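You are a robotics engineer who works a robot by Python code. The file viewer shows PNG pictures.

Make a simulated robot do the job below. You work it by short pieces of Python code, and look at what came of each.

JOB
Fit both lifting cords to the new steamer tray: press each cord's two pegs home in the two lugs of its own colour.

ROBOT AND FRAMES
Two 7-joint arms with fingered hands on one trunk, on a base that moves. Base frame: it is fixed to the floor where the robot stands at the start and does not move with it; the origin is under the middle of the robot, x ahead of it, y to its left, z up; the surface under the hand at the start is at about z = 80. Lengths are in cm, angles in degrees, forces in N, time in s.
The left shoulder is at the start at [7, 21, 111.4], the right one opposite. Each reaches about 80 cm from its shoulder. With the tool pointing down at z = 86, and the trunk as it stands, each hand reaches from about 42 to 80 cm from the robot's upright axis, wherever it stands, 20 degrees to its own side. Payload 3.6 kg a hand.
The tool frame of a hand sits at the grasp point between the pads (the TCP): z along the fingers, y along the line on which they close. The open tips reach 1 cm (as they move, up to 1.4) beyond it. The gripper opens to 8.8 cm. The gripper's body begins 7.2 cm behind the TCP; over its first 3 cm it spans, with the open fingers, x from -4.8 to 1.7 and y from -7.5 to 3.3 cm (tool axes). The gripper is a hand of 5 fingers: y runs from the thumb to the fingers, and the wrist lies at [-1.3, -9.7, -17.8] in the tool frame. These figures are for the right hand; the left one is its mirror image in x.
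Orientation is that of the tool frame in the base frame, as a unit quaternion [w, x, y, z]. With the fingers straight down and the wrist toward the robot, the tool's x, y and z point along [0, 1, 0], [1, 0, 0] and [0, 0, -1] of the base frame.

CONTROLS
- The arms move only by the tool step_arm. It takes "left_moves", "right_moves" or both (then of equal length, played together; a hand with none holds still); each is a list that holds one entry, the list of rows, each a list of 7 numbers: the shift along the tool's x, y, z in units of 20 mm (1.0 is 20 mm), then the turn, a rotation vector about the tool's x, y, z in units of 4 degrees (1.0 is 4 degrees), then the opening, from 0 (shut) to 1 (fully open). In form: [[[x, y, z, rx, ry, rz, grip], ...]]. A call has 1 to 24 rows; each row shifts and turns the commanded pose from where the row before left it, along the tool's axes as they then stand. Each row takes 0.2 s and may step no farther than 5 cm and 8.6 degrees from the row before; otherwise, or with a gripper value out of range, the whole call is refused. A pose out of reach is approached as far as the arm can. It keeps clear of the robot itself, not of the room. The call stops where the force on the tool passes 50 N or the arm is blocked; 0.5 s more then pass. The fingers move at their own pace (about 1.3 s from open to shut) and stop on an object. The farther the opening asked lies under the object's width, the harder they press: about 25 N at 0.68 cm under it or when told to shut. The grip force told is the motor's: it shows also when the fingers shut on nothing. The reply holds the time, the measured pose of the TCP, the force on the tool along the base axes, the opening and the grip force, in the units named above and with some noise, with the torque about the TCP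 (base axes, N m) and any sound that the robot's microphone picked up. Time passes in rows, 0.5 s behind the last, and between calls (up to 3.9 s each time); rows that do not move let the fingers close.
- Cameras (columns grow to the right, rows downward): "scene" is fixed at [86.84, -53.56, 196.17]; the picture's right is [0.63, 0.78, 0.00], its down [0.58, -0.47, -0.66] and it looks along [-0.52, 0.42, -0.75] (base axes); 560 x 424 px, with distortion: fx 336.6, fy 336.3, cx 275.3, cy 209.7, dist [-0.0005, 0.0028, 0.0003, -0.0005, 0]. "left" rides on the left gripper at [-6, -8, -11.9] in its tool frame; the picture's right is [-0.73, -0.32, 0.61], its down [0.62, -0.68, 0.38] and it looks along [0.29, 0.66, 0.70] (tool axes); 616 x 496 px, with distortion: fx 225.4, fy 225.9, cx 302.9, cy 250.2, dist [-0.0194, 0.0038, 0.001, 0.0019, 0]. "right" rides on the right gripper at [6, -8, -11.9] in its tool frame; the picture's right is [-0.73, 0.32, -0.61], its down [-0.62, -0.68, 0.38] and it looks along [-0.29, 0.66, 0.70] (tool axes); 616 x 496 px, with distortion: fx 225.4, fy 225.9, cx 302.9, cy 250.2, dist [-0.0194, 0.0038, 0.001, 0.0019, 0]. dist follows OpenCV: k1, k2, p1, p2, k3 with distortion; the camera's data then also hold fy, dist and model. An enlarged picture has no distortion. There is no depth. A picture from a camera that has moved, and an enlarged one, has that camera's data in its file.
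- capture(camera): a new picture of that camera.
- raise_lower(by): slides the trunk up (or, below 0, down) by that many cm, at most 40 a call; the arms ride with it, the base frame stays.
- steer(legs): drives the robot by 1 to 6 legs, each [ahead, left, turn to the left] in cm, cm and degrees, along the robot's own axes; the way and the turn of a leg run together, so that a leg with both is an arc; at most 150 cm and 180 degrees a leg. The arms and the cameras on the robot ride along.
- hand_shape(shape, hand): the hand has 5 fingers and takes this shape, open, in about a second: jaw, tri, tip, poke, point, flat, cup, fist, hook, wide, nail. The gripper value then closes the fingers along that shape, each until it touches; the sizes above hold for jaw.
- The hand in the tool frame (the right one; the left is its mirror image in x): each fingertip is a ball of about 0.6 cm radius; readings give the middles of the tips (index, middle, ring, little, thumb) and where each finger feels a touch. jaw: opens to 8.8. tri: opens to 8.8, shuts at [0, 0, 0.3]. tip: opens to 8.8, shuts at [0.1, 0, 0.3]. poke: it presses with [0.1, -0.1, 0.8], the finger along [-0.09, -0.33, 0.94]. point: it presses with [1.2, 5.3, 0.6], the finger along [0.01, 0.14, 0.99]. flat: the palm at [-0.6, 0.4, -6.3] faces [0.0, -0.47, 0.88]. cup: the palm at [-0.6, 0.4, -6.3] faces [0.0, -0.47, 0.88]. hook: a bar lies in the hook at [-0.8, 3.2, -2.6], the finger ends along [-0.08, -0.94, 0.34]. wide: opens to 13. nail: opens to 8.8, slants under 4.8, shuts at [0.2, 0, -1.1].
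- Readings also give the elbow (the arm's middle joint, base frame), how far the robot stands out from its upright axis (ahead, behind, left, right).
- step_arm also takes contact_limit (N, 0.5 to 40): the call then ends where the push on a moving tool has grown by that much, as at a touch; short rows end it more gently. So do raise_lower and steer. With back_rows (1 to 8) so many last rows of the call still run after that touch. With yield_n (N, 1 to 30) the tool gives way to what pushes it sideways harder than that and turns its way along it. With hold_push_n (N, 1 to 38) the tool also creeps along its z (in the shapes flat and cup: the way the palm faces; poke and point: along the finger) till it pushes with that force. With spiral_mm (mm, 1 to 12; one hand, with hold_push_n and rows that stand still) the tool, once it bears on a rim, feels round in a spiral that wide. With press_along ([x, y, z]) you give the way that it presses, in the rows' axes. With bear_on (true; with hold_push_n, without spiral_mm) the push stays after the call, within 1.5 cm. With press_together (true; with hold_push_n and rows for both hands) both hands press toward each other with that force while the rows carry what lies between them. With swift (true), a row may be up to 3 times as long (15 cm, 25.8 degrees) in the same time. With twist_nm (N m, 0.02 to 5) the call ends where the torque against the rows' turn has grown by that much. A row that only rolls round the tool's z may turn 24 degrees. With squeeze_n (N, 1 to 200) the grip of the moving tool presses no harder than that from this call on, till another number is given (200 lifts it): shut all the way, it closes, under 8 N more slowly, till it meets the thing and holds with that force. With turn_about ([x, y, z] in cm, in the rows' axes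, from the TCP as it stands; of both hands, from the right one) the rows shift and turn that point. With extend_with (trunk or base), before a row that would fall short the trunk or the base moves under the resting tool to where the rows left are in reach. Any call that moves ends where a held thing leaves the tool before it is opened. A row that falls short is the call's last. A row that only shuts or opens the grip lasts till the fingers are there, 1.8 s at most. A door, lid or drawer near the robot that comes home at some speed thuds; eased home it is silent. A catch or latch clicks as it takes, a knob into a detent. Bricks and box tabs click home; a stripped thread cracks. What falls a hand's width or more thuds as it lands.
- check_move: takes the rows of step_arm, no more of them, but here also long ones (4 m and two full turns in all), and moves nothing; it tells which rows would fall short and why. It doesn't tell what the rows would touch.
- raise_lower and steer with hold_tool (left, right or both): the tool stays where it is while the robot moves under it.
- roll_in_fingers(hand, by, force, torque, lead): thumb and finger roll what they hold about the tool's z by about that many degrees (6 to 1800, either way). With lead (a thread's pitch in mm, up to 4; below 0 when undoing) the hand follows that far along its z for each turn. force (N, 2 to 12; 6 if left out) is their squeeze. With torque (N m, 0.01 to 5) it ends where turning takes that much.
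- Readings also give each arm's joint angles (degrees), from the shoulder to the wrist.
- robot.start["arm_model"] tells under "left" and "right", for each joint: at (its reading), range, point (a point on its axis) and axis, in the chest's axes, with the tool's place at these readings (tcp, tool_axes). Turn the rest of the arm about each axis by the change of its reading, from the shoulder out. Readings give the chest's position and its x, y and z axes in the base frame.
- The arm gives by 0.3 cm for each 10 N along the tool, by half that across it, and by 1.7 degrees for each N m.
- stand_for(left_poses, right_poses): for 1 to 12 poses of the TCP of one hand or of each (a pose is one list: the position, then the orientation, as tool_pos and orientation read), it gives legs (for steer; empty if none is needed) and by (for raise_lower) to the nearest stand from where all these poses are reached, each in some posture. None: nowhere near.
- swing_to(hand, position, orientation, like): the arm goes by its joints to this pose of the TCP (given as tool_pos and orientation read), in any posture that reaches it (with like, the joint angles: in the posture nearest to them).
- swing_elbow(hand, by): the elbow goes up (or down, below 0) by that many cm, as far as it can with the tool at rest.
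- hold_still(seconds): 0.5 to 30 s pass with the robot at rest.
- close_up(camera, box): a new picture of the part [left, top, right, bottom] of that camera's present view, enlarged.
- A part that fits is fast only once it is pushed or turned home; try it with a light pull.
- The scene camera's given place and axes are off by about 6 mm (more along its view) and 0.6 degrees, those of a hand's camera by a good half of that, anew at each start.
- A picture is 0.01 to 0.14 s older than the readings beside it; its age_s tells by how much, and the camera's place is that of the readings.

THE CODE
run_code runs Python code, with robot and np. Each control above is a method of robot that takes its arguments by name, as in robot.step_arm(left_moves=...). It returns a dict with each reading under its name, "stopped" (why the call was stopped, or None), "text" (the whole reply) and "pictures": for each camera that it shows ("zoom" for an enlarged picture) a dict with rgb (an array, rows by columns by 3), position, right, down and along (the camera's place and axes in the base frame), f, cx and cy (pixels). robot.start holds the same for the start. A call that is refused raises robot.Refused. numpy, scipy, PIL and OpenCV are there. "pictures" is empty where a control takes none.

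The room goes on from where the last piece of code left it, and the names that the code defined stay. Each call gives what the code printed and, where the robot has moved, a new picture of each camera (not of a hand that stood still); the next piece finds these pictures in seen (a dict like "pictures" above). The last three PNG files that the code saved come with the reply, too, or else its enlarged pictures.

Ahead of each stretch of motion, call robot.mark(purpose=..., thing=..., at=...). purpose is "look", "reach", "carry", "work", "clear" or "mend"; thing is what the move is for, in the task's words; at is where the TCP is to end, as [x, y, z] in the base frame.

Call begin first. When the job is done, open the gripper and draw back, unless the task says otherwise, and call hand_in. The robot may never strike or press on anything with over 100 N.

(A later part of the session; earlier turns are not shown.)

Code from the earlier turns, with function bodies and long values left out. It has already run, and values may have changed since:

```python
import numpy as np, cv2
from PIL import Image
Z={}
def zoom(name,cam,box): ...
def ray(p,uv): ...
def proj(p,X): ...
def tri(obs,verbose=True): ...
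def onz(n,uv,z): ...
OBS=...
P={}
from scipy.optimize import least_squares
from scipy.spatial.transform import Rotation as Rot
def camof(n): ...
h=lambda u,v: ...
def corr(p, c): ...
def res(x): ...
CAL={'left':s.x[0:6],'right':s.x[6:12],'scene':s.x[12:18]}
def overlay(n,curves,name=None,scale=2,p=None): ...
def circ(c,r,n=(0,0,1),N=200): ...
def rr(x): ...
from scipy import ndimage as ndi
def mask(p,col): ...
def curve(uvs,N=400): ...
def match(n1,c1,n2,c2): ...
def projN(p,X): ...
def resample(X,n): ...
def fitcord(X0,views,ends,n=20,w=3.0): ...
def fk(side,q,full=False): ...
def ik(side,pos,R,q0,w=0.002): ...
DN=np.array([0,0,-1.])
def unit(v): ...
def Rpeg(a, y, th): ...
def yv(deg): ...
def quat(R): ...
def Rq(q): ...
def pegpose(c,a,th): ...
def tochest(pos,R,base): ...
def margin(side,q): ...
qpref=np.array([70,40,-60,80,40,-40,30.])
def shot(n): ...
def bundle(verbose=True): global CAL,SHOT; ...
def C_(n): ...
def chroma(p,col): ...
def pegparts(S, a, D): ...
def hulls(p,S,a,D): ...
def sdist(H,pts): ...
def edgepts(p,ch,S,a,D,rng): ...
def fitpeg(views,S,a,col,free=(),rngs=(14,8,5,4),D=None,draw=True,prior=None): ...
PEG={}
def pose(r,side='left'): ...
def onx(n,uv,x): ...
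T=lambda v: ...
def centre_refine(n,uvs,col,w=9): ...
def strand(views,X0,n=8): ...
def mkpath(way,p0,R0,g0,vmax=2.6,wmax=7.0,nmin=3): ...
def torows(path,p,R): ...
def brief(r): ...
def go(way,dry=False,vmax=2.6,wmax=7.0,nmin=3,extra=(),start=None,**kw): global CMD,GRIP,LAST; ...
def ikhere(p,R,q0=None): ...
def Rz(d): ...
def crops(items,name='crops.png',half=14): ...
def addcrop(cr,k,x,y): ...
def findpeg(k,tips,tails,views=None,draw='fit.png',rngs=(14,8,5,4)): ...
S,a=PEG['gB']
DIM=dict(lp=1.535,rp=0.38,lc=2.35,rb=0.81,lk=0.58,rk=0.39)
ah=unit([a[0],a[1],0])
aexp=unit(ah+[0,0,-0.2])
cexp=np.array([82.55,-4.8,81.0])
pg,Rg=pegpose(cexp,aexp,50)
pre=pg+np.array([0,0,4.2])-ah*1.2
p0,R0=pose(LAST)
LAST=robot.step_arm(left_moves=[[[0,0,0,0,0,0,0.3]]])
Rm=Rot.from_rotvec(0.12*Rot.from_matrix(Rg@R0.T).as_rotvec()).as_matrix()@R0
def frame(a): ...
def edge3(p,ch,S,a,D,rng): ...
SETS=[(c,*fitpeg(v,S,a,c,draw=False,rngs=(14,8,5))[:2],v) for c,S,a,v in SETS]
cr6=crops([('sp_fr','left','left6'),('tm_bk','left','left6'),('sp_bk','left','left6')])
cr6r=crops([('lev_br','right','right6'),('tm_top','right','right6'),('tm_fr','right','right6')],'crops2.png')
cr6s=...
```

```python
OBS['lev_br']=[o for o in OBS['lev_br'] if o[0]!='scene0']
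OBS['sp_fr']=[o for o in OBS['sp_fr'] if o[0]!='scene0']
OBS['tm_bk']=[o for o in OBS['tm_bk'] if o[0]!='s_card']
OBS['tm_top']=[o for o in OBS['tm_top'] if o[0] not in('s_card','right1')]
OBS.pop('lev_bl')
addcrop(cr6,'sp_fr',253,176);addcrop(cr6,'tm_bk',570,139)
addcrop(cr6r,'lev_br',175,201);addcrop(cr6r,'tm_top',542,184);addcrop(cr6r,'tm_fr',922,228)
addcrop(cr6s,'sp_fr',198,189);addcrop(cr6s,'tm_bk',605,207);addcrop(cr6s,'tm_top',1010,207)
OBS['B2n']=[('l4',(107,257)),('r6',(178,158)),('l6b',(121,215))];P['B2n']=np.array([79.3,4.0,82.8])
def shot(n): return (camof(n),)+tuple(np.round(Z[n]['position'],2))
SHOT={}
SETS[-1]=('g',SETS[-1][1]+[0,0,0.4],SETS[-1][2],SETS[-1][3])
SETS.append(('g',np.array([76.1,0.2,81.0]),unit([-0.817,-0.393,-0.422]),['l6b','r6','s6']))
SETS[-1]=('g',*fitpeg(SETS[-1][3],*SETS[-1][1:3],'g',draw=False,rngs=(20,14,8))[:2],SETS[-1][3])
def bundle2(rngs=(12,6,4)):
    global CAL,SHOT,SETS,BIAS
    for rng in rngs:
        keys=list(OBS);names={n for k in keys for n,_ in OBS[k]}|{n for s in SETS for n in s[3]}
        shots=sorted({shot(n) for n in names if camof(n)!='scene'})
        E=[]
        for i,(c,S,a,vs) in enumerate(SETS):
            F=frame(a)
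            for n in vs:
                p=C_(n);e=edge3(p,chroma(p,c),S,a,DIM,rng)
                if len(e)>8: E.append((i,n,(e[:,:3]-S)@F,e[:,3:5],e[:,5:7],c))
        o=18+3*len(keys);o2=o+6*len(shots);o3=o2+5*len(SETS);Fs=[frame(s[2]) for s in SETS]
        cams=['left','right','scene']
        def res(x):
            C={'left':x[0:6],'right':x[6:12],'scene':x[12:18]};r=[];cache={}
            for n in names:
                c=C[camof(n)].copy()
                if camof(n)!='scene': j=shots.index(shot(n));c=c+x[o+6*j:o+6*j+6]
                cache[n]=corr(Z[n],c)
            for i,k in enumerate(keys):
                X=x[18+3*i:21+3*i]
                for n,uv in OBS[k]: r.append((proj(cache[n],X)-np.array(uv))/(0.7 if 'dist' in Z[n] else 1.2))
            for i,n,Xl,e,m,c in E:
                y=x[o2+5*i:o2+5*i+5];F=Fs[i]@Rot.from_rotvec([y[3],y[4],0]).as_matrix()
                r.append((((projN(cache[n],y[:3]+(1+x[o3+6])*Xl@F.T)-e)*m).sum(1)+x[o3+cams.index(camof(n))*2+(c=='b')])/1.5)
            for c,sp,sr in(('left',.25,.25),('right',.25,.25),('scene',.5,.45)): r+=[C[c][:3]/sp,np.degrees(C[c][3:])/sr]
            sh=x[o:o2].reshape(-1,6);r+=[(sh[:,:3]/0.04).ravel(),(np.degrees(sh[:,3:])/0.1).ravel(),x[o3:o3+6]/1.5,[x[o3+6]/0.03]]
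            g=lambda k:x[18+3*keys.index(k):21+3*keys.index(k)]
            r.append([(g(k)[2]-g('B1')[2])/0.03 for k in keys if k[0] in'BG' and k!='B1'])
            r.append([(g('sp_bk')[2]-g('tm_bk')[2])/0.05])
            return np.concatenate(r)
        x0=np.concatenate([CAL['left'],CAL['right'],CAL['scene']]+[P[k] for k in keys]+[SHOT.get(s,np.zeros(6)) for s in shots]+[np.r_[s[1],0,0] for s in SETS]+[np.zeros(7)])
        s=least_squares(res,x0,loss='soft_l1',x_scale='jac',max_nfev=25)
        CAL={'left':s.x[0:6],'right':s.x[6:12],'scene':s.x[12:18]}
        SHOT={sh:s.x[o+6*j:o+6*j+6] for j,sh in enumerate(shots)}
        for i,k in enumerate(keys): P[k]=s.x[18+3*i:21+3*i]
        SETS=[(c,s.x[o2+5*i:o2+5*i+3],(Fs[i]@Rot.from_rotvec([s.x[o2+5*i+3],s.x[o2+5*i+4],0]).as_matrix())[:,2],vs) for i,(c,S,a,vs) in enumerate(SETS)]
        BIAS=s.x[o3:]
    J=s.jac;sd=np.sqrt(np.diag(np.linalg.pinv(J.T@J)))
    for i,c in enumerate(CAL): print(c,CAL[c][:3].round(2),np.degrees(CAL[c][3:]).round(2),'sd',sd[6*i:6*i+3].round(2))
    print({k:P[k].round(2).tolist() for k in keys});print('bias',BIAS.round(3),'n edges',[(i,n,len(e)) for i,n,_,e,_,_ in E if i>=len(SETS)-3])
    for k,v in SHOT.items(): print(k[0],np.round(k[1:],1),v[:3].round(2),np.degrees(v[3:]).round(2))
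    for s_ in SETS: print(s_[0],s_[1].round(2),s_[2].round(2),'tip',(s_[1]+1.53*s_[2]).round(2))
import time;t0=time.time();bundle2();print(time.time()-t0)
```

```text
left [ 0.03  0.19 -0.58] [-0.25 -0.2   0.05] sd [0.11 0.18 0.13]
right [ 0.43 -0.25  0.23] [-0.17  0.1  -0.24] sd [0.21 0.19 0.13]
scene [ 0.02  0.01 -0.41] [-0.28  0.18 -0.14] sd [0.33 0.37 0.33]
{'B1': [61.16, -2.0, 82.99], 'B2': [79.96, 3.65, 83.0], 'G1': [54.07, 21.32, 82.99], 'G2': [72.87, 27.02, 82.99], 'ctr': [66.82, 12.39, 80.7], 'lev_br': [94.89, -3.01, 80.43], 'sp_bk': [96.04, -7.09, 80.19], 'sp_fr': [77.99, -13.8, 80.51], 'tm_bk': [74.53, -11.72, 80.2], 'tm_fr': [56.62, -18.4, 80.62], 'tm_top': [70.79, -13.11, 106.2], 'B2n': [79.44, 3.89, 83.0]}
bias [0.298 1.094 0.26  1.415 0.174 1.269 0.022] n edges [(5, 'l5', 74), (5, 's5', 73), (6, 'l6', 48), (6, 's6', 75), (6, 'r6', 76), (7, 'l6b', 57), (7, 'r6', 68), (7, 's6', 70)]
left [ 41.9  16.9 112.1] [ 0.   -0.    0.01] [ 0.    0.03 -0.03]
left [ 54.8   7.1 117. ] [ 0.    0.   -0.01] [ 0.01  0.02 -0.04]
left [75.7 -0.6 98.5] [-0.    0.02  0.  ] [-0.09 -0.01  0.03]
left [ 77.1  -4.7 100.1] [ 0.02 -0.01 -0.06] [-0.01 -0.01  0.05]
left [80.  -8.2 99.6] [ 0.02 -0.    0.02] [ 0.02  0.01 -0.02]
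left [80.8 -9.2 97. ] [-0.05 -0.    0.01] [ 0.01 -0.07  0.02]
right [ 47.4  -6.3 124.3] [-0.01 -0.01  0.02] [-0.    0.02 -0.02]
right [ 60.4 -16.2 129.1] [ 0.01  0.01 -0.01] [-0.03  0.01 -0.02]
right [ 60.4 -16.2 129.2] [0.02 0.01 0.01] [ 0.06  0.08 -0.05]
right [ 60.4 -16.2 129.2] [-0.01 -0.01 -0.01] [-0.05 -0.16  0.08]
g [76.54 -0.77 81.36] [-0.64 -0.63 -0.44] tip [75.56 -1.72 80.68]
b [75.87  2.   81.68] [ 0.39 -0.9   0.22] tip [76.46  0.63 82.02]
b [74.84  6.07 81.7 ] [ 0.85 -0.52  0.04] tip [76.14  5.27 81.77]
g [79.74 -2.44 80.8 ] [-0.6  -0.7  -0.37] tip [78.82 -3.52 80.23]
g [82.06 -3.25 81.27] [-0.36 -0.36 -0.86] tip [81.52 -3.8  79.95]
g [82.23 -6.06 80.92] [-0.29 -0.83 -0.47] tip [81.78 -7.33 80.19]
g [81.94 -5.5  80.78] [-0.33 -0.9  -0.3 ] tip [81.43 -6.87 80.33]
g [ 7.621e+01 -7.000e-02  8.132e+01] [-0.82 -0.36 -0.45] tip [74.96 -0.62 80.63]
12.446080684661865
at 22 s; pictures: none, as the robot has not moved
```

```python
DIM={k:v*1.022 for k,v in DIM.items()}
PEG['gB']=SETS[6][1:3];S,a=PEG['gB']
PINCH=np.array([0,-0.08,0.33])
c,Rg=pegpose(S-1.35*a,a,47);pg=c-Rg@PINCH
print(pg,ikhere(pg,Rg))
robot.mark(purpose='reach',thing='green peg',at=pg.round(1).tolist())
chk=robot.check_move(left_moves=[torows([(pg,Rg,0.36)],*pose(LAST)).tolist()])['text'];print(chk)
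if 'every row is in reach' in chk:
    r=go([(pg+[0,0,1.3],Rg,0.36),(pg,Rg,0.36)],vmax=1.2)
    zoom('l7','left',[250,225,390,355]);zoom('r7','right',[85,185,175,265]);zoom('s7','scene',[355,330,415,380])
    print(fitpeg(['l7','r7','s7'],S,a,'g'))
    p0,R0=pose(LAST);print((S-1.35*a-p0)@R0)
```

```text
[82.51463181 -4.18553092 81.47807304] (array([ 69.,   6., -77.,  20., 110., -42., -18.]), np.float64(0.0), np.float64(18.0))
every row is in reach
left fingertips at the last pose, as now bent (base frame): [[84.4, -5.0, 81.3], [83.1, -1.7, 84.8], [83.3, -0.3, 84.8], [83.7, 0.7, 84.9], [80.4, -3.5, 81.3]]
stopped: None | t 24.6 | pos [82.63, -4.1, 81.5] | F [-0.6, -0.1, -0.1] T [-0.02, 0.01, 0.01] | w 3.01 gf 0.0 | q [68.4, 9.4, -78.0, 27.0, 107.6, -40.9, -14.0] | chest z 116.37
    left_fingertips: [[0.03, 2.14, 0.3], [0.81, -0.32, -3.97], [1.96, -0.62, -4.66], [2.95, -0.59, -5.19], [-0.02, -2.14, 0.27]]
    left joints allow a turn about the tool's z of: [0.0, 0.0]
err [0.12 0.09 0.02] [ 0.1 -0.2 -0. ]
l7 (500, 616, 3) 866.1 242.5 97.0
r7 (500, 616, 3) 1384.0 1388.7 409.5
s7 (420, 560, 3) 2828.0 -642.2 -1011.8
(array([81.94914876, -5.42461311, 80.65274258]), array([-0.32689767, -0.90306879, -0.27857616]), {'lp': 1.56877, 'rp': 0.38836000000000004, 'lc': 2.4017, 'rb': 0.8278200000000001, 'lk': 0.59276, 'rk': 0.39858000000000005}, [49, 88, 88], 0.7904871812440173)
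[-0.10056779 -0.15882913  0.40144207]
at 25 s; pictures: scene, left, r7.png, s7.png, fit.png
```

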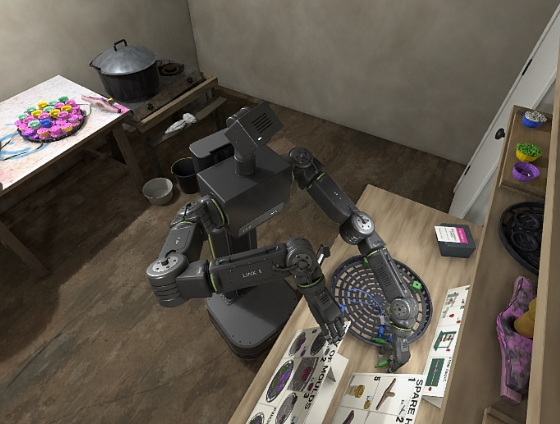

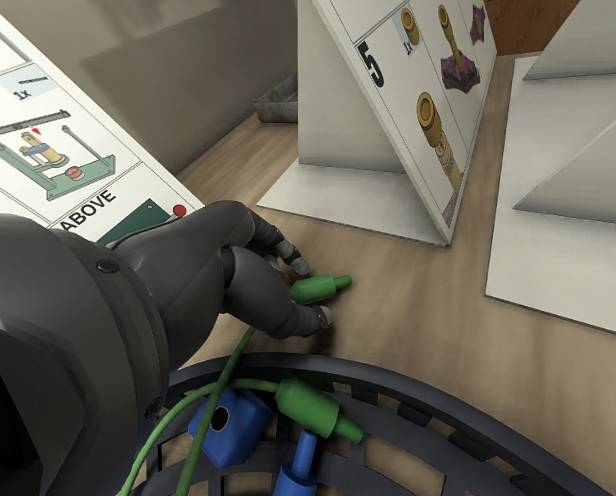

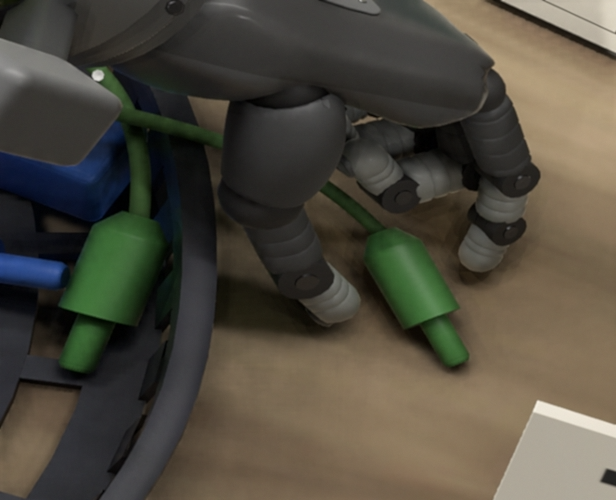

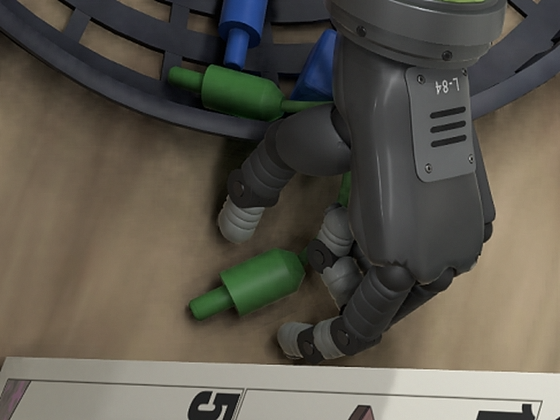

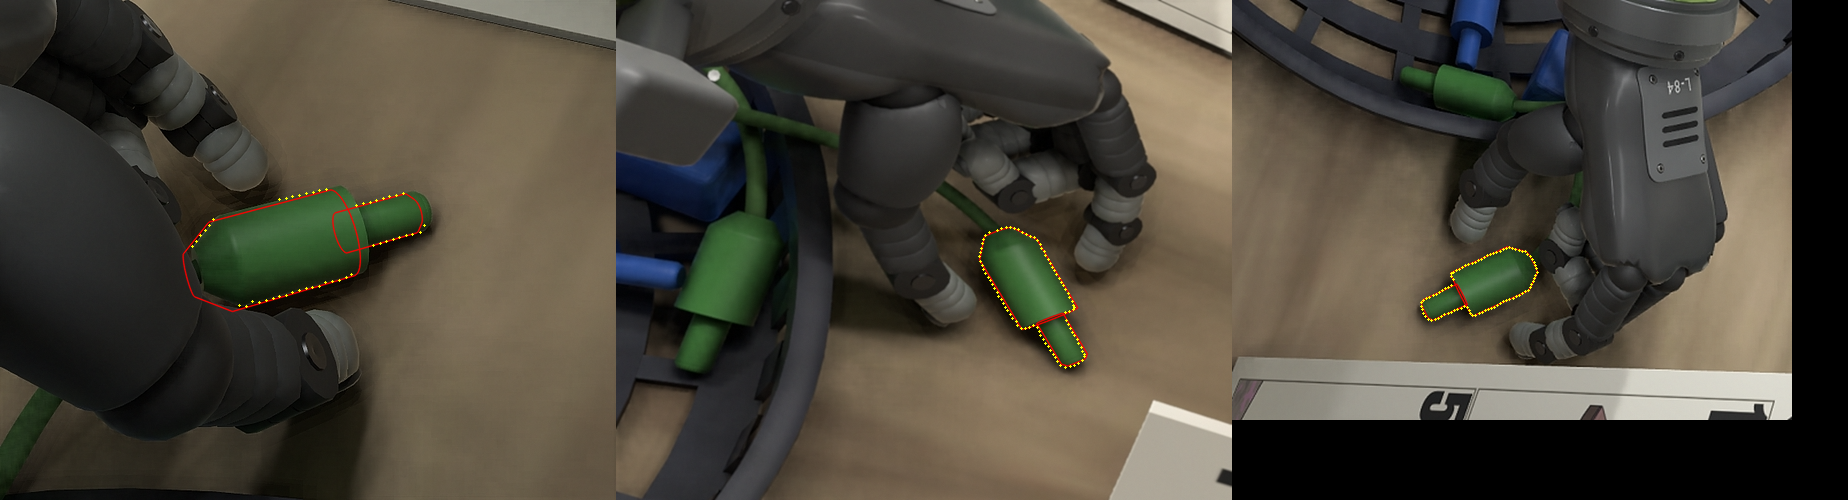

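```python
LAST=robot.step_arm(left_moves=[[[0,0,0,0,0,0,0.0],[0,0,0,0,0,0,0.0]]],squeeze_n=200);GRIP=0.0;brief(LAST)
zoom('l8','left',[250,225,390,355]);zoom('r8','right',[85,185,175,265]);zoom('s8','scene',[355,330,415,380])
o=fitpeg(['l8'],S,a,'g',rngs=(20,12,6,4));print(o)
def inhand(S,a,r=None):
    p0,R0=pose(r or LAST);St=(S-p0)@R0;at=a@R0
    t=np.array((r or LAST)['left_fingertips']);m=(t[0]+t[4])/2;d=m-St;al=d@at
    print('in hand: S',St.round(2),'a',at.round(3),'theta',np.degrees(np.arctan2(-at[0],at[2])).round(1),'pinch behind shoulder',(-al).round(2),'off axis',(d-al*at).round(2));return St,at
HS=inhand(*o[:2])
```

```text
stopped: None | t 26.5 | pos [82.62, -4.11, 81.5] | F [0.0, -0.4, 0.1] T [0.02, -0.03, -0.01] | w 0.85 gf 25.0 | q [68.4, 9.4, -78.0, 27.0, 107.6, -40.9, -14.0] | chest z 116.37
    left_mean force: [-0.01, 0.04, 0.14]
    left_fingertips: [[-0.18, 1.01, 0.23], [0.78, -0.35, -4.76], [2.11, -0.65, -5.08], [3.03, -0.59, -5.57], [0.02, -1.29, 0.19]]
    left_touch: [[-0.12, 0.79, 0.33], -, -, -, [0.02, -0.88, 0.21]]
    left joints allow a turn about the tool's z of: [0.0, 0.0]
l8 (500, 616, 3) 866.1 242.5 97.0
r8 (500, 616, 3) 1384.0 1388.7 409.5
s8 (420, 560, 3) 2828.0 -642.2 -1011.8
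(array([81.77046597, -5.51474586, 80.89459865]), array([-0.38327843, -0.88693318, -0.25777349]), {'lp': 1.56877, 'rp': 0.38836000000000004, 'lc': 2.4017, 'rb': 0.8278200000000001, 'lk': 0.59276, 'rk': 0.39858000000000005}, [62], 0.33508903350872776)
in hand: S [-1.19 -0.31  1.24] a [-0.759 -0.05   0.649] theta 49.5 pinch behind shoulder 1.52 off axis [-0.04  0.09 -0.04]
at 26 s; pictures: scene, left, r8.png, s8.png, fit.png
```

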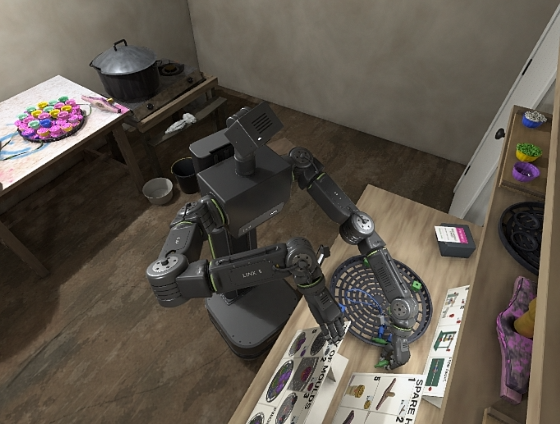

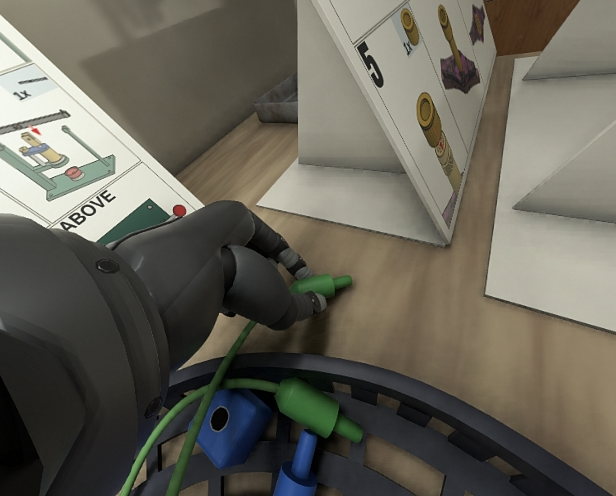

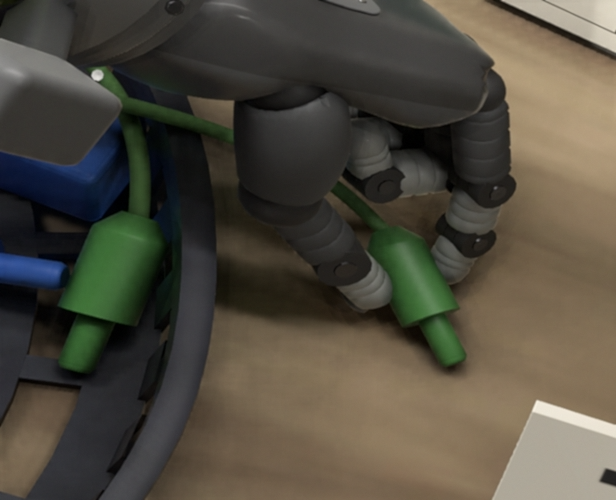

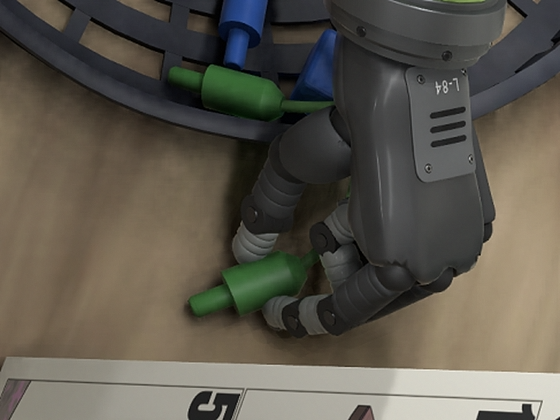

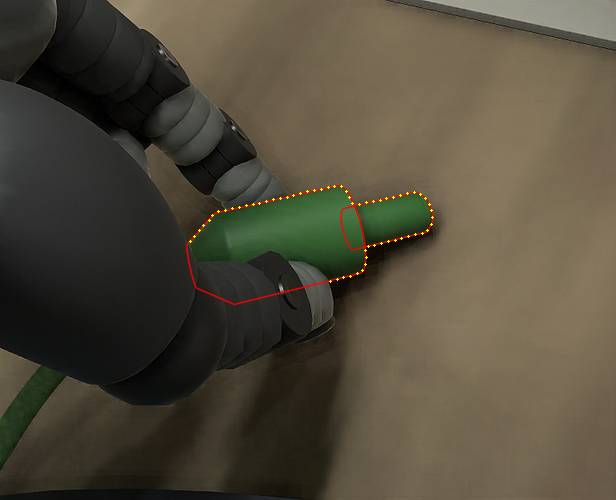

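```python
def holdpose(HS,tip,yaw,adir=DN):
    """tool pose that puts the held peg's pin tip at `tip`, pin along adir, pinch line at `yaw`"""
    St,at=HS;yt=unit(np.array([0,1,0.])-at*at[1]);Ft=np.array([np.cross(yt,at),yt,at]).T
    aw=unit(adir);yw=yv(yaw);yw=unit(yw-aw*(aw@yw));Fw=np.array([np.cross(yw,aw),yw,aw]).T
    R=Fw@Ft.T;return np.array(tip,float)-R@(St+DIM['lp']*at),R
def slerp(Ra,Rb,t): return Rot.from_rotvec(t*Rot.from_matrix(Rb@Ra.T).as_rotvec()).as_matrix()@Ra
G2=np.array([72.6,27.3,83.0])
for yaw in(-30,-45,-60,-75):
    ph,Rh=holdpose(HS,G2+[0,0,2.0],yaw);print(yaw,ph.round(1),ikhere(ph,Rh,qpref),'cam',(ph+Rh@[-6,-8,-11.9]).round(1))
ph,Rh=holdpose(HS,G2+[0,0,2.0],-55)
p0,R0=pose(LAST)
way=[(p0+[-0.2,0.5,3.5],R0,0),(np.array([80.5,3,90.5]),slerp(R0,Rh,0.3),0),(np.array([75.5,18,93]),slerp(R0,Rh,0.8),0),(ph+[0.3,-1.2,2.2],Rh,0),(ph,Rh,0)]
path=go(way,dry=True)
q=np.array(LAST['left_joint angles'])
for p,R,g in path[::3]:
    q,e,m=ikhere(p,R,q);print(p.round(1),q,e,'cam',(p+R@[-6,-8,-11.9]).round(1))
```

```text
-30 [72.7 27.  88.3] (array([ 54.,  63., -74., 103.,   8., -53.,  22.]), np.float64(0.0), np.float64(28.0)) cam [59.2 19.9 91.1]
-45 [72.6 27.  88.3] (array([ 54.,  68., -74., 102.,  14., -34.,  12.]), np.float64(0.0), np.float64(42.0)) cam [57.7 23.6 91.1]
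-60 [72.6 27.  88.3] (array([ 65.,  72., -89.,  97.,  29., -13.,  -6.]), np.float64(0.0), np.float64(47.0)) cam [57.3 27.6 91.1]
-75 [72.5 27.  88.3] (array([ 22.,  61., -27.,  89.,  94., -33., -97.]), np.float64(0.01), np.float64(48.0)) cam [57.9 31.6 91.1]
19 rows
every row is in reach
left fingertips at the last pose, as now bent (base frame): [[73.2, 26.3, 88.0], [69.6, 25.6, 91.8], [69.9, 26.3, 93.1], [70.0, 26.4, 94.1], [71.9, 28.1, 88.0]]
[82.6 -4.  82.8] [ 70.  10. -78.  27. 107. -42. -13.] 0.0 cam [75.  -1.5 96.1]
[81.7 -1.  88.3] [ 76.  24. -85.  53.  95. -40.   3.] 0.0 cam [ 72.9   0.5 101.1]
[79.9  4.9 91.1] [ 80.  37. -90.  74.  75. -39.   9.] 0.0 cam [ 68.6   4.5 101.7]
[77.8 11.3 92.4] [ 81.  48. -92.  89.  59. -38.   9.] 0.0 cam [ 64.6  10.  100.6]
[75.6 17.8 93. ] [ 80.  60. -93.  99.  45. -34.   5.] 0.0 cam [61.1 16.4 98.6]
[73.3 24.3 91.4] [ 73.  70. -92. 103.  26. -25.   4.] 0.0 cam [58.1 23.5 94.5]
[72.6 27.  88.3] [ 66.  71. -90.  99.  18. -19.   8.] 0.0 cam [57.3 26.3 91.1]
at 26 s; pictures: scene
```

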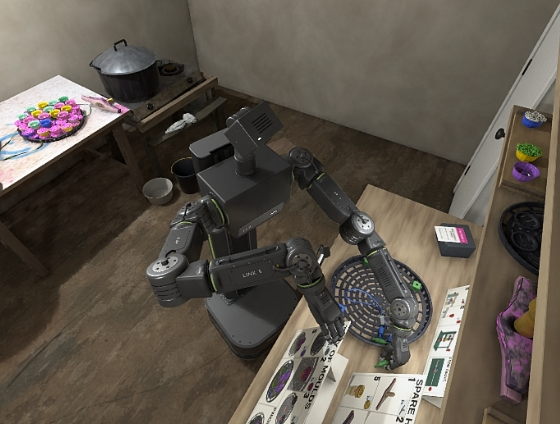

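```python
YAW=-45
ph,Rh=holdpose(HS,G2+[0,0,2.0],YAW)
way=[(p0+[-0.2,0.5,3.5],R0,0),(np.array([80.5,3,90.5]),slerp(R0,Rh,0.3),0),(np.array([75.5,18,93]),slerp(R0,Rh,0.8),0),(ph+[0.3,-1.2,2.2],Rh,0),(ph,Rh,0)]
robot.mark(purpose='carry',thing='green peg',at=ph.round(1).tolist())
r=go(way,vmax=2.2,wmax=6)
def zoomat(name,cam,X,w,hh=None):
    p=robot.capture(camera=cam)['pictures'][cam];p=corr(p,CAL[cam]);u,v=proj(p,X);hh=hh or w*0.8
    H,W=p['rgb'].shape[:2];u=np.clip(u,w,W-w);v=np.clip(v,hh,H-hh)
    Z[name]=robot.close_up(camera=cam,box=[int(u-w),int(v-hh),int(u+w),int(v+hh)])['pictures']['zoom']
    return Z[name]
def show(*names,name='show.png'):
    tiles=[]
    for n in names:
        t=np.zeros((500,616,3),np.uint8);im=Z[n]['rgb'];t[:im.shape[0],:im.shape[1]]=im;tiles.append(t)
    Image.fromarray(np.hstack(tiles)).save(name)
zoomat('l9','left',G2+[0,0,2.5],75);zoomat('s9','scene',G2+[0,0,2.5],35,28)
zoom('s9t','scene',[320,225,450,365]);show('l9','s9')
```

```text
stopped: None | t 32.1 | pos [72.48, 26.84, 88.21] | F [-0.6, -0.2, 0.3] T [-0.01, 0.0, 0.03] | w 0.85 gf 24.9 | q [81.6, 68.5, -108.8, 103.1, 5.7, -32.7, 31.5] | chest z 116.21
    left_fingertips: [[-0.05, 1.07, 0.3], [0.69, -0.14, -4.96], [2.04, -0.36, -5.52], [3.17, -0.48, -5.87], [-0.35, -1.14, 0.23]]
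    left_touch: [[-0.12, 0.82, 0.31], -, -, -, [-0.16, -0.78, 0.2]]
    left joints allow a turn about the tool's z of: [160.0, -70.0]
err [-0.16 -0.19 -0.09] [-0.5  0.   0.3]
s9t (420, 560, 3) 1009.0 -49.2 -45.8
at 32 s; pictures: scene, left, s9t.png, show.png
```

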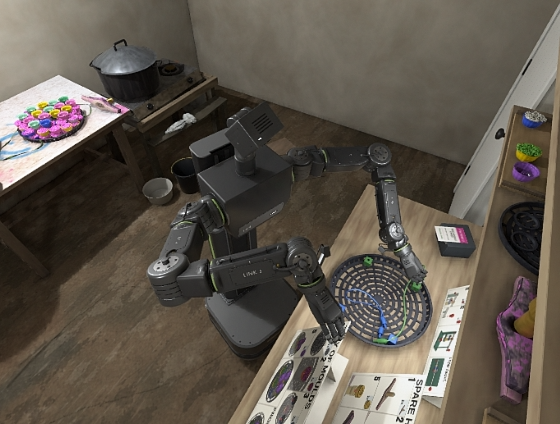

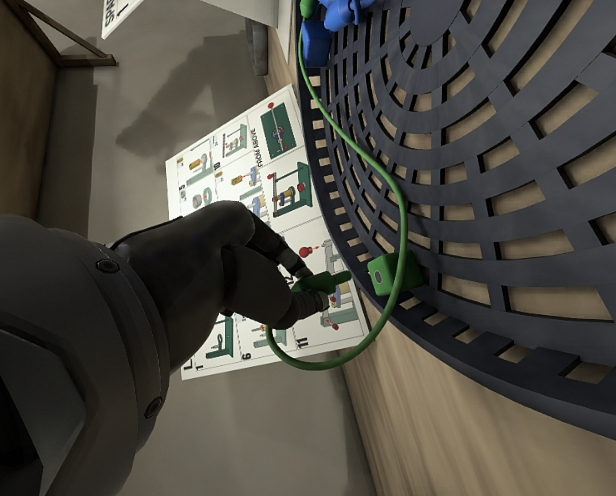

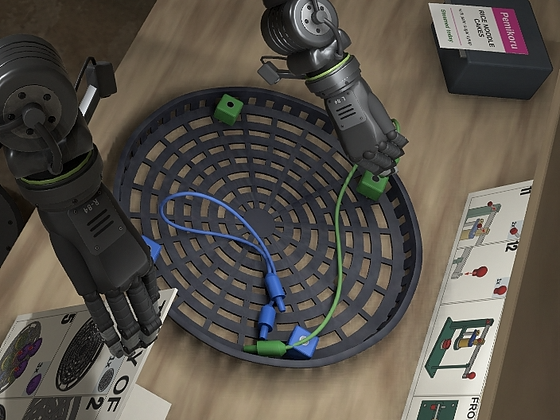

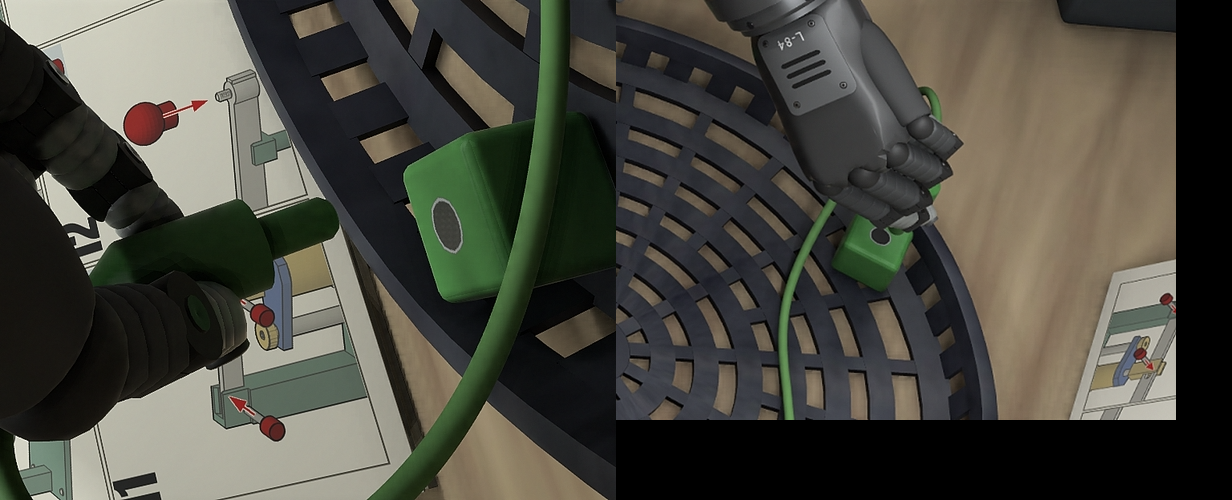

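```python
def fithole(n,uv,rad=45,draw=None):
    """ellipse through the light ring round the hole"""
    p=Z[n];a=ndi.gaussian_filter(p['rgb'].astype(float),(0.6,0.6,0));w=a.min(2)
    pts=[];c=np.array(uv,float)
    for it in range(2):
        pts=[]
        for t in np.linspace(0,2*np.pi,72,endpoint=False):
            s=np.arange(2,rad,0.25);L=c+s[:,None]*[np.cos(t),np.sin(t)]
            v=ndi.map_coordinates(w,[L[:,1],L[:,0]],order=1,mode='nearest');j=v.argmax()
            if 3<j<len(s)-8 and v[j]-v[min(j+16,len(s)-1)]>20 and v[j]>70: pts.append(L[j])
        pts=np.array(pts,np.float32)
        for _ in range(3):
            e=cv2.fitEllipse(pts);(x,y),(A,B),an=e;R=np.array([[np.cos(np.radians(an)),np.sin(np.radians(an))],[-np.sin(np.radians(an)),np.cos(np.radians(an))]])
            d=np.abs(np.linalg.norm(((pts-[x,y])@R.T)/[A/2,B/2],axis=1)-1);pts=pts[d<max(0.08,2*np.median(d))]
        c=np.array(e[0])
    print(n,'hole',np.round(e[0],1),np.round(e[1],1),len(pts));return c,e
zoomat('l9h','left',G2+[0,0,1.2],50);zoomat('s9h','scene',G2,30,24)
ul,el=fithole('l9',(447,225));
us=proj(C_('s9h'),G2);print(us,proj(C_('l9h'),G2))
def touchprior(w=25):
    p0,R0=pose(LAST);t=[np.array(x,float) for x in LAST['left_touch'] if x is not None and not isinstance(x,str)]
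    m=p0+R0@((t[0]+t[-1])/2);d=R0@unit(t[0]-t[-1])
    return lambda S,a:np.r_[np.cross(m-S,a)*w,(a@d)*w]
print(LAST['left_touch'])
p0,R0=pose(LAST)
o=fitpeg(['l9'],p0+R0@HS[0],R0@HS[1],'g',rngs=(22,14,8,5,4),draw='fit0.png');print(o[3:]);inhand(*o[:2])
o=fitpeg(['l9'],*o[:2],'g',rngs=(8,5,4),prior=touchprior());print(o[3:],o[0]+DIM['lp']*o[1],o[1]);HS2=inhand(*o[:2])
show('l9h','s9h')
```

```text
l9 hole [446.6 225. ] [25.5 54.3] 72
[282.45557002 217.34090207] [401.85816072 231.79067488]
[[-0.12, 0.82, 0.31], None, None, None, [-0.16, -0.78, 0.2]]
([59], 0.4324251859231364)
in hand: S [-1.1   0.04  1.41] a [-0.804  0.034  0.594] theta 53.5 pinch behind shoulder 1.4 off axis [-0.23 -0.03 -0.31]
([60], 0.4815762830754897) [72.8131862  26.79617172 84.91801602] [ 0.0129102  -0.11731732 -0.99301056]
in hand: S [-1.11  0.03  1.38] a [-0.802  0.037  0.596] theta 53.4 pinch behind shoulder 1.39 off axis [-0.21 -0.01 -0.28]
at 32 s; pictures: fit0.png, fit.png, show.png
```

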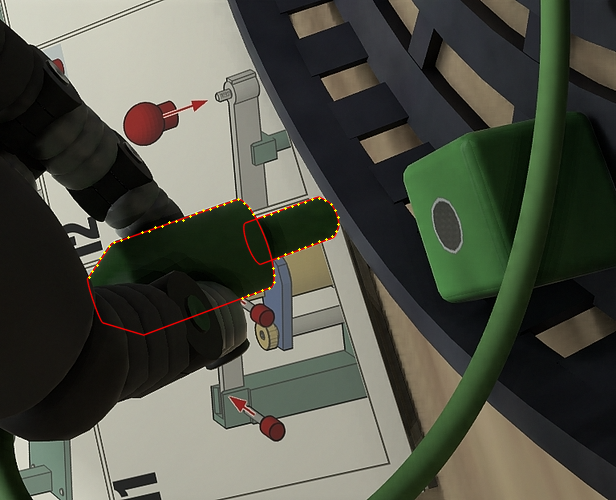

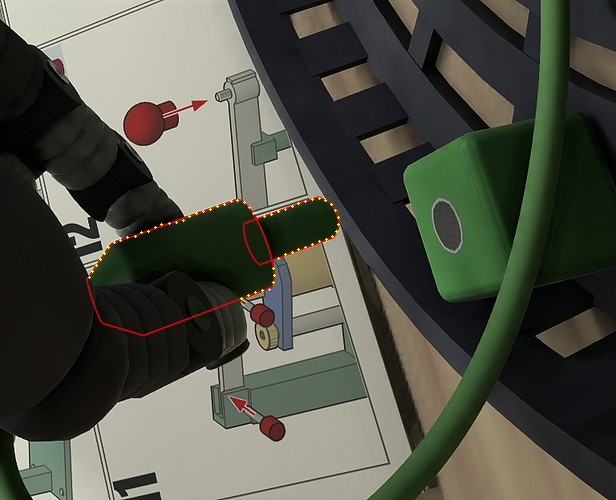

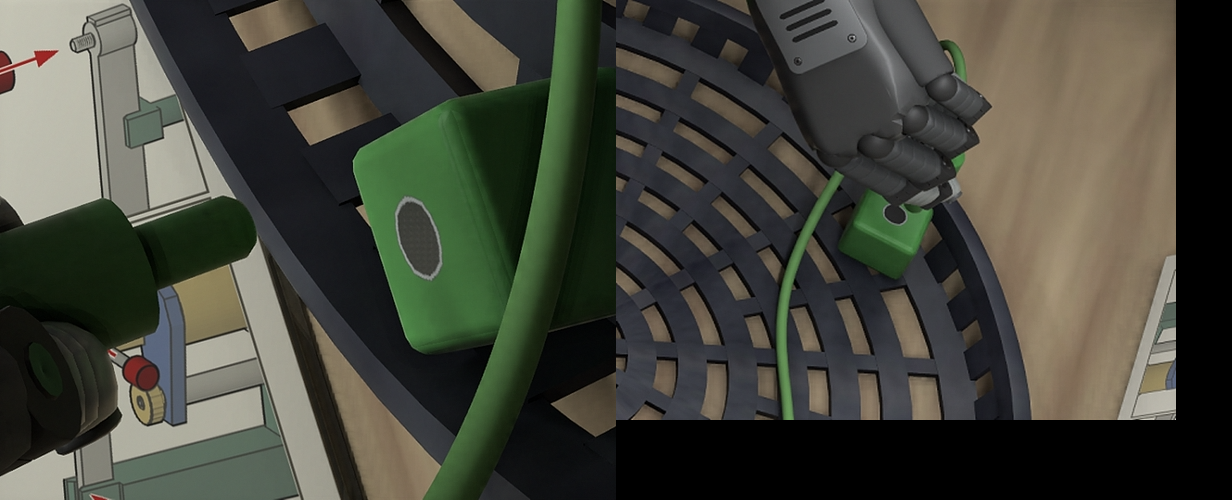

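```python
ulh,elh=fithole('l9h',(419,237),60)
H2,e=tri([(C_('l9h'),ulh),(C_('s9h'),(279.5,214.5))]);print(H2,e,onz(C_('l9h'),ulh,83.0),onz(C_('s9h'),(279.5,214.5),83.0))
print('ring dia',max(elh[1])/Z['l9h']['f']*np.linalg.norm(H2-C_('l9h')['position']))
H2[2]=83.0 if abs(H2[2]-83)>0.15 else H2[2]
HS=HS2
ph,Rh=holdpose(HS,H2+[0,0,0.45],YAW)
robot.mark(purpose='carry',thing='green peg',at=ph.round(1).tolist())
r=go([(ph,Rh,0)],vmax=0.7,wmax=3)
def lookpin(tag,H,col,guess=None,scene=True):
    global HS
    n='l'+tag;zoomat(n,'left',H+[0,0,1.9],62);p0,R0=pose(LAST)
    o=fitpeg([n],p0+R0@HS[0],R0@HS[1],col,rngs=(18,12,8,5,4),prior=touchprior());HS=inhand(*o[:2]);tip=o[0]+DIM['lp']*o[1]
    print('tip',tip.round(2),'dir',o[1].round(3),o[3:],'tip-hole',(tip-H).round(2))
    try:
        u,e=fithole(n,proj(C_(n),H),45);oo,d=ray(C_(n),u);print('hole ray misses H by',(oo+d*((H-oo)@d)-H).round(2))
    except Exception as ex: print('no hole fit',ex)
    if scene: zoomat('s'+tag,'scene',H+[0,0,1],30,24);show(n,'s'+tag)
    return tip,o[1]
tip,ad=lookpin('10',H2,'g')
```

```text
l9h hole [418.  237.7] [38.2 81.9] 72
[72.42694826 27.38098183 82.89669593] [0.01, 0.01] [72.23060242 27.32896451 83.        ] [72.44047953 27.3140328  83.        ]
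ring dia 1.0556393633132137
stopped: None | t 33.4 | pos [72.3, 27.18, 86.7] | F [-0.3, 1.0, 0.3] T [0.05, 0.01, 0.0] | w 0.72 gf 25.4 | q [79.9, 66.5, -109.8, 102.6, 2.7, -36.8, 28.9] | chest z 116.21
    left_fingertips: [[-0.2, 0.92, 0.28], [0.69, -0.14, -4.96], [2.04, -0.36, -5.52], [3.17, -0.48, -5.87], [0.81, -1.02, 0.08]]
    left_touch: [[-0.1, 0.67, 0.41], -, -, -, [0.7, -0.77, 0.16]]
    left joints allow a turn about the tool's z of: [150.0, -70.0]
err [0.17 0.14 0.07] [ 0.2  0.1 -0.2]
in hand: S [-1.88 -0.57  1.22] a [-0.86  -0.275  0.43 ] theta 63.5 pinch behind shoulder 2.47 off axis [ 0.06 -0.16  0.02]
tip [71.21 27.71 83.02] dir [-0.339  0.104 -0.935] ([9], 0.31940928476337926) tip-hole [-1.22  0.33  0.13]
l10 hole [419.1 206.3] [24.2 65.4] 72
hole ray misses H by [ 0.03 -0.08  0.04]
at 34 s; pictures: scene, left, fit.png, show.png
```

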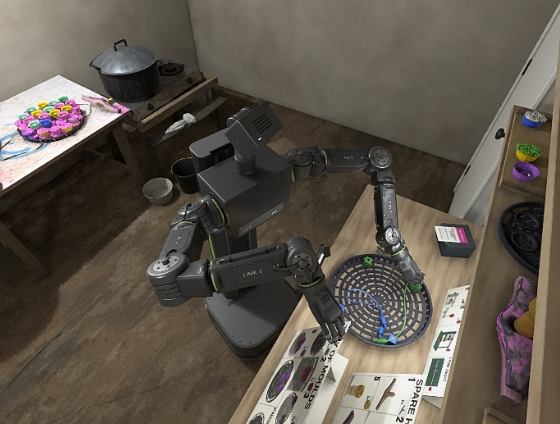

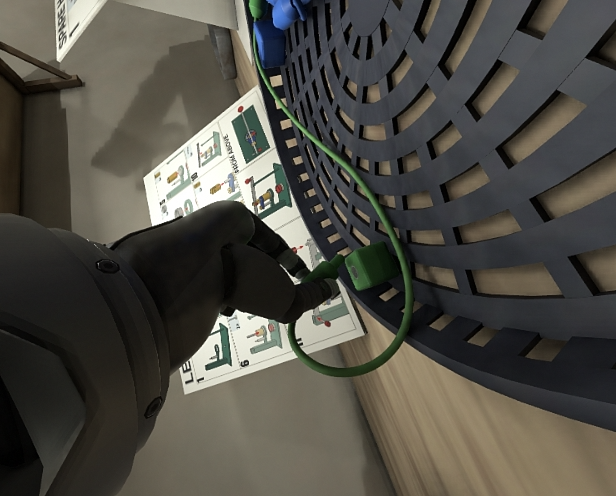

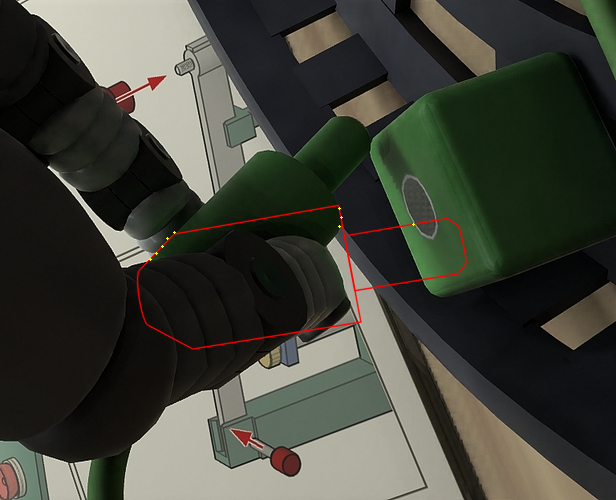

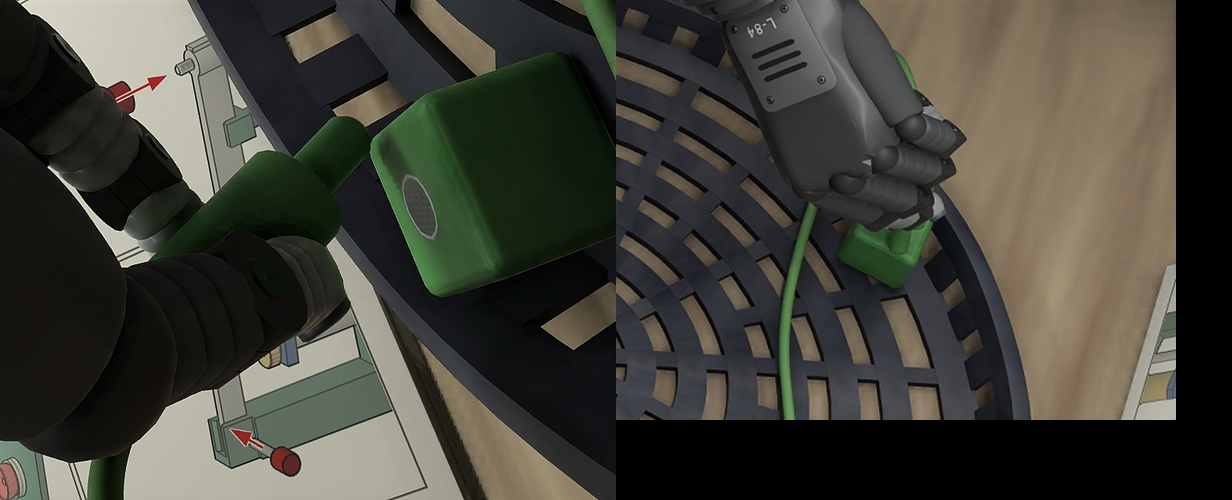

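```python
def initfrom(n,utip,utail):
    # peg pose from one picture: tip and body points, depth from the pinch
    p=C_(n);p0,R0=pose(LAST);t=[np.array(x,float) for x in LAST['left_touch'] if x is not None]
    m=p0+R0@((t[0]+t[-1])/2);d=R0@unit(t[0]-t[-1])
    out=[]
    for uv in(utip,utail):
        o,r_=ray(p,uv);out.append(o+r_*((m-o)@d)/(r_@d))
    a=unit(out[0]-out[1]);return out[0]-DIM['lp']*a,a
S_,a_=initfrom('l10',(355,130),(215,240))
o=fitpeg(['l10'],S_,a_,'g',rngs=(22,14,8,5,4),prior=touchprior(8));print(o[3:],o[0]+DIM['lp']*o[1],o[1]);HS=inhand(*o[:2])
overlay('s10',[([o[0]+DIM['lp']*o[1],o[0]-3*o[1]],(255,0,0)),([H2],(255,255,0))])
print(LAST['text'])
```

```text
([40], 0.6526050537735353) [71.11986513 25.72034533 84.09272341] [-0.72495055 -0.48160434 -0.4924469 ]
in hand: S [-1.77  0.54  0.66] a [-0.909 -0.149 -0.389] theta 113.2 pinch behind shoulder 1.61 off axis [ 0.61 -0.83 -1.1 ]
clock: 33.4
left_tool_pos: [72.3, 27.18, 86.7]
left_orientation: [-0.188, 0.829, 0.332, 0.409]
left_ft_force: [-0.3, 1.0, 0.3]
left_ft_torque: [0.05, 0.01, 0.0]
left_gripper_width: 0.72
left_finger_force: 25.4
left_shape: tip
left_fingertips: [[-0.2, 0.92, 0.28], [0.69, -0.14, -4.96], [2.04, -0.36, -5.52], [3.17, -0.48, -5.87], [0.81, -1.02, 0.08]]
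left_touch: [[-0.1, 0.67, 0.41], -, -, -, [0.7, -0.77, 0.16]]
left_joint angles: [79.9, 66.5, -109.8, 102.6, 2.7, -36.8, 28.9]
left_elbow: [34.34, 38.25, 112.65]
right_tool_pos: [68.44, -22.26, 117.31]
right_orientation: [0.001, 0.708, 0.706, -0.002]
right_ft_force: [0.3, 0.3, -0.3]
right_ft_torque: [0.02, -0.01, 0.02]
right_gripper_width: 8.76
right_finger_force: 0.0
right_shape: jaw
right_fingertips: [[0.5, 4.92, 0.24], [-0.92, 5.0, 0.34], [-2.27, 4.95, -0.02], [-3.62, 4.84, -1.6], [-0.02, -5.01, 0.06]]
right_joint angles: [120.9, 37.7, -95.9, 98.2, 83.7, -81.2, 61.3]
right_elbow: [42.56, -47.44, 129.47]
left joints allow a turn about the tool's z of: [150.0, -70.0]
trunk travel left (down, up): [-70.0, 24.0]
robot x, y, heading: [13.01, -9.87, 0.1]
stands out: [61.9, 26.7, 55.2, 44.1]
chest position: [13.2, -9.79, 116.21]
chest axes: [[1.0, 0.0002, -0.0028], [-0.0002, 1.0, -0.0007], [0.0028, 0.0007, 1.0]]
at 34 s; pictures: fit.png, ov_s10.png
```

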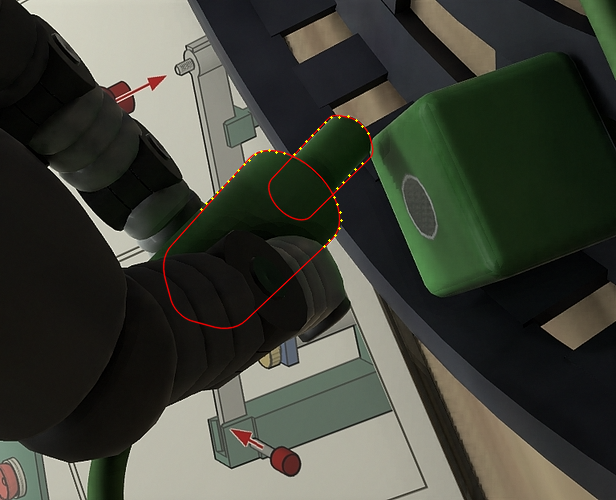

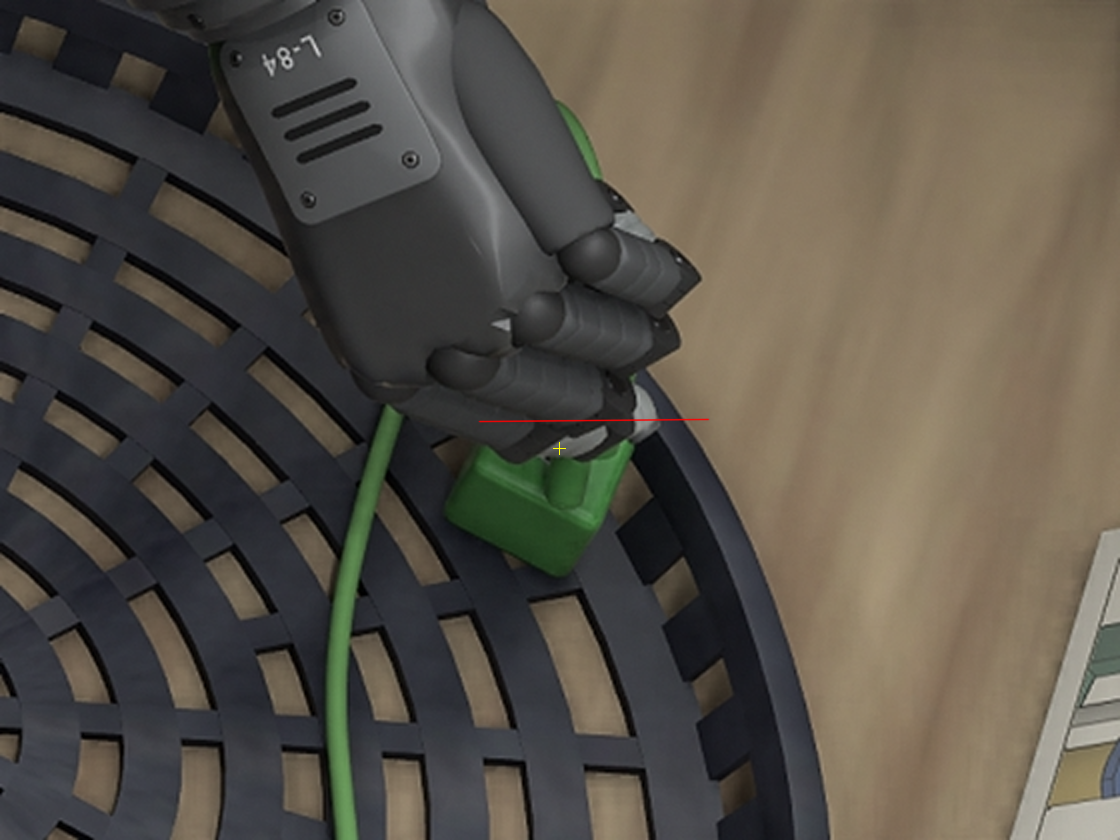

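```python
tp,e=tri([(C_('l10'),(356,129)),(C_('s10'),(282.5,247))]);print(tp,e)
p0,R0=pose(LAST);t=[np.array(x,float) for x in LAST['left_touch'] if x is not None];m=p0+R0@((t[0]+t[-1])/2)
a_=unit(tp-m);print(a_,np.linalg.norm(tp-m))
tpr=touchprior(10)
o=fitpeg(['l10'],tp-1.45*a_,a_,'g',rngs=(22,14,8,5,4),prior=lambda S,a:np.r_[tpr(S,a),(S+1.45*a-tp)*15]);print(o[3:],o[0]+DIM['lp']*o[1],o[1]);HS=inhand(*o[:2])
```

```text
[73.23598575 26.0915266  83.32170778] [0.12, 0.12]
[ 0.17943546 -0.37182977 -0.91079391] 3.7897144343902256
([50], 0.5517533984512765) [73.1810197  26.01472503 83.30044346] [ 0.32978458 -0.32972846 -0.88460233]
in hand: S [-1.71  0.8   1.02] a [-0.694  0.501  0.516] theta 53.4 pinch behind shoulder 2.26 off axis [0.45 0.29 0.33]
at 34 s; pictures: fit.png
```

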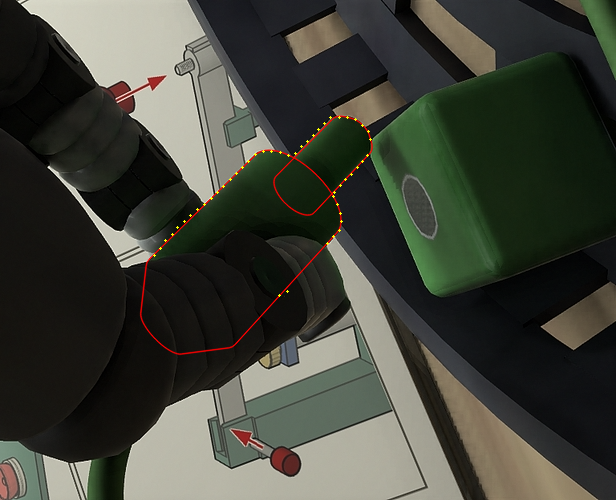

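```python
robot.mark(purpose='mend',thing='green peg',at=LAST['left_tool_pos'])
LAST=robot.step_arm(left_moves=[[[0,0,0,0,0,0,0.0]]*3],squeeze_n=10);brief(LAST)
zoomat('l11','left',H2+[0,0,2.5],62);zoomat('s11','scene',H2+[0,0,1],30,24);show('l11','s11')
```

```text
stopped: None | t 35.6 | pos [72.31, 27.19, 86.7] | F [0.4, 0.2, -0.3] T [0.03, 0.01, 0.0] | w 0.99 gf 10.2 | q [80.0, 66.5, -109.9, 102.6, 2.8, -36.9, 28.8] | chest z 116.21
    left_mean force: [0.03, -0.04, -0.2]
    left_fingertips: [[-0.11, 0.93, 0.32], [0.69, -0.14, -4.96], [2.27, -0.29, -5.49], [3.17, -0.48, -5.87], [-0.12, -1.38, 0.34]]
    left_touch: [[-0.08, 0.6, 0.32], -, -, -, [-0.18, -1.01, 0.34]]
    left joints allow a turn about the tool's z of: [150.0, -70.0]
at 36 s; pictures: scene, show.png
```

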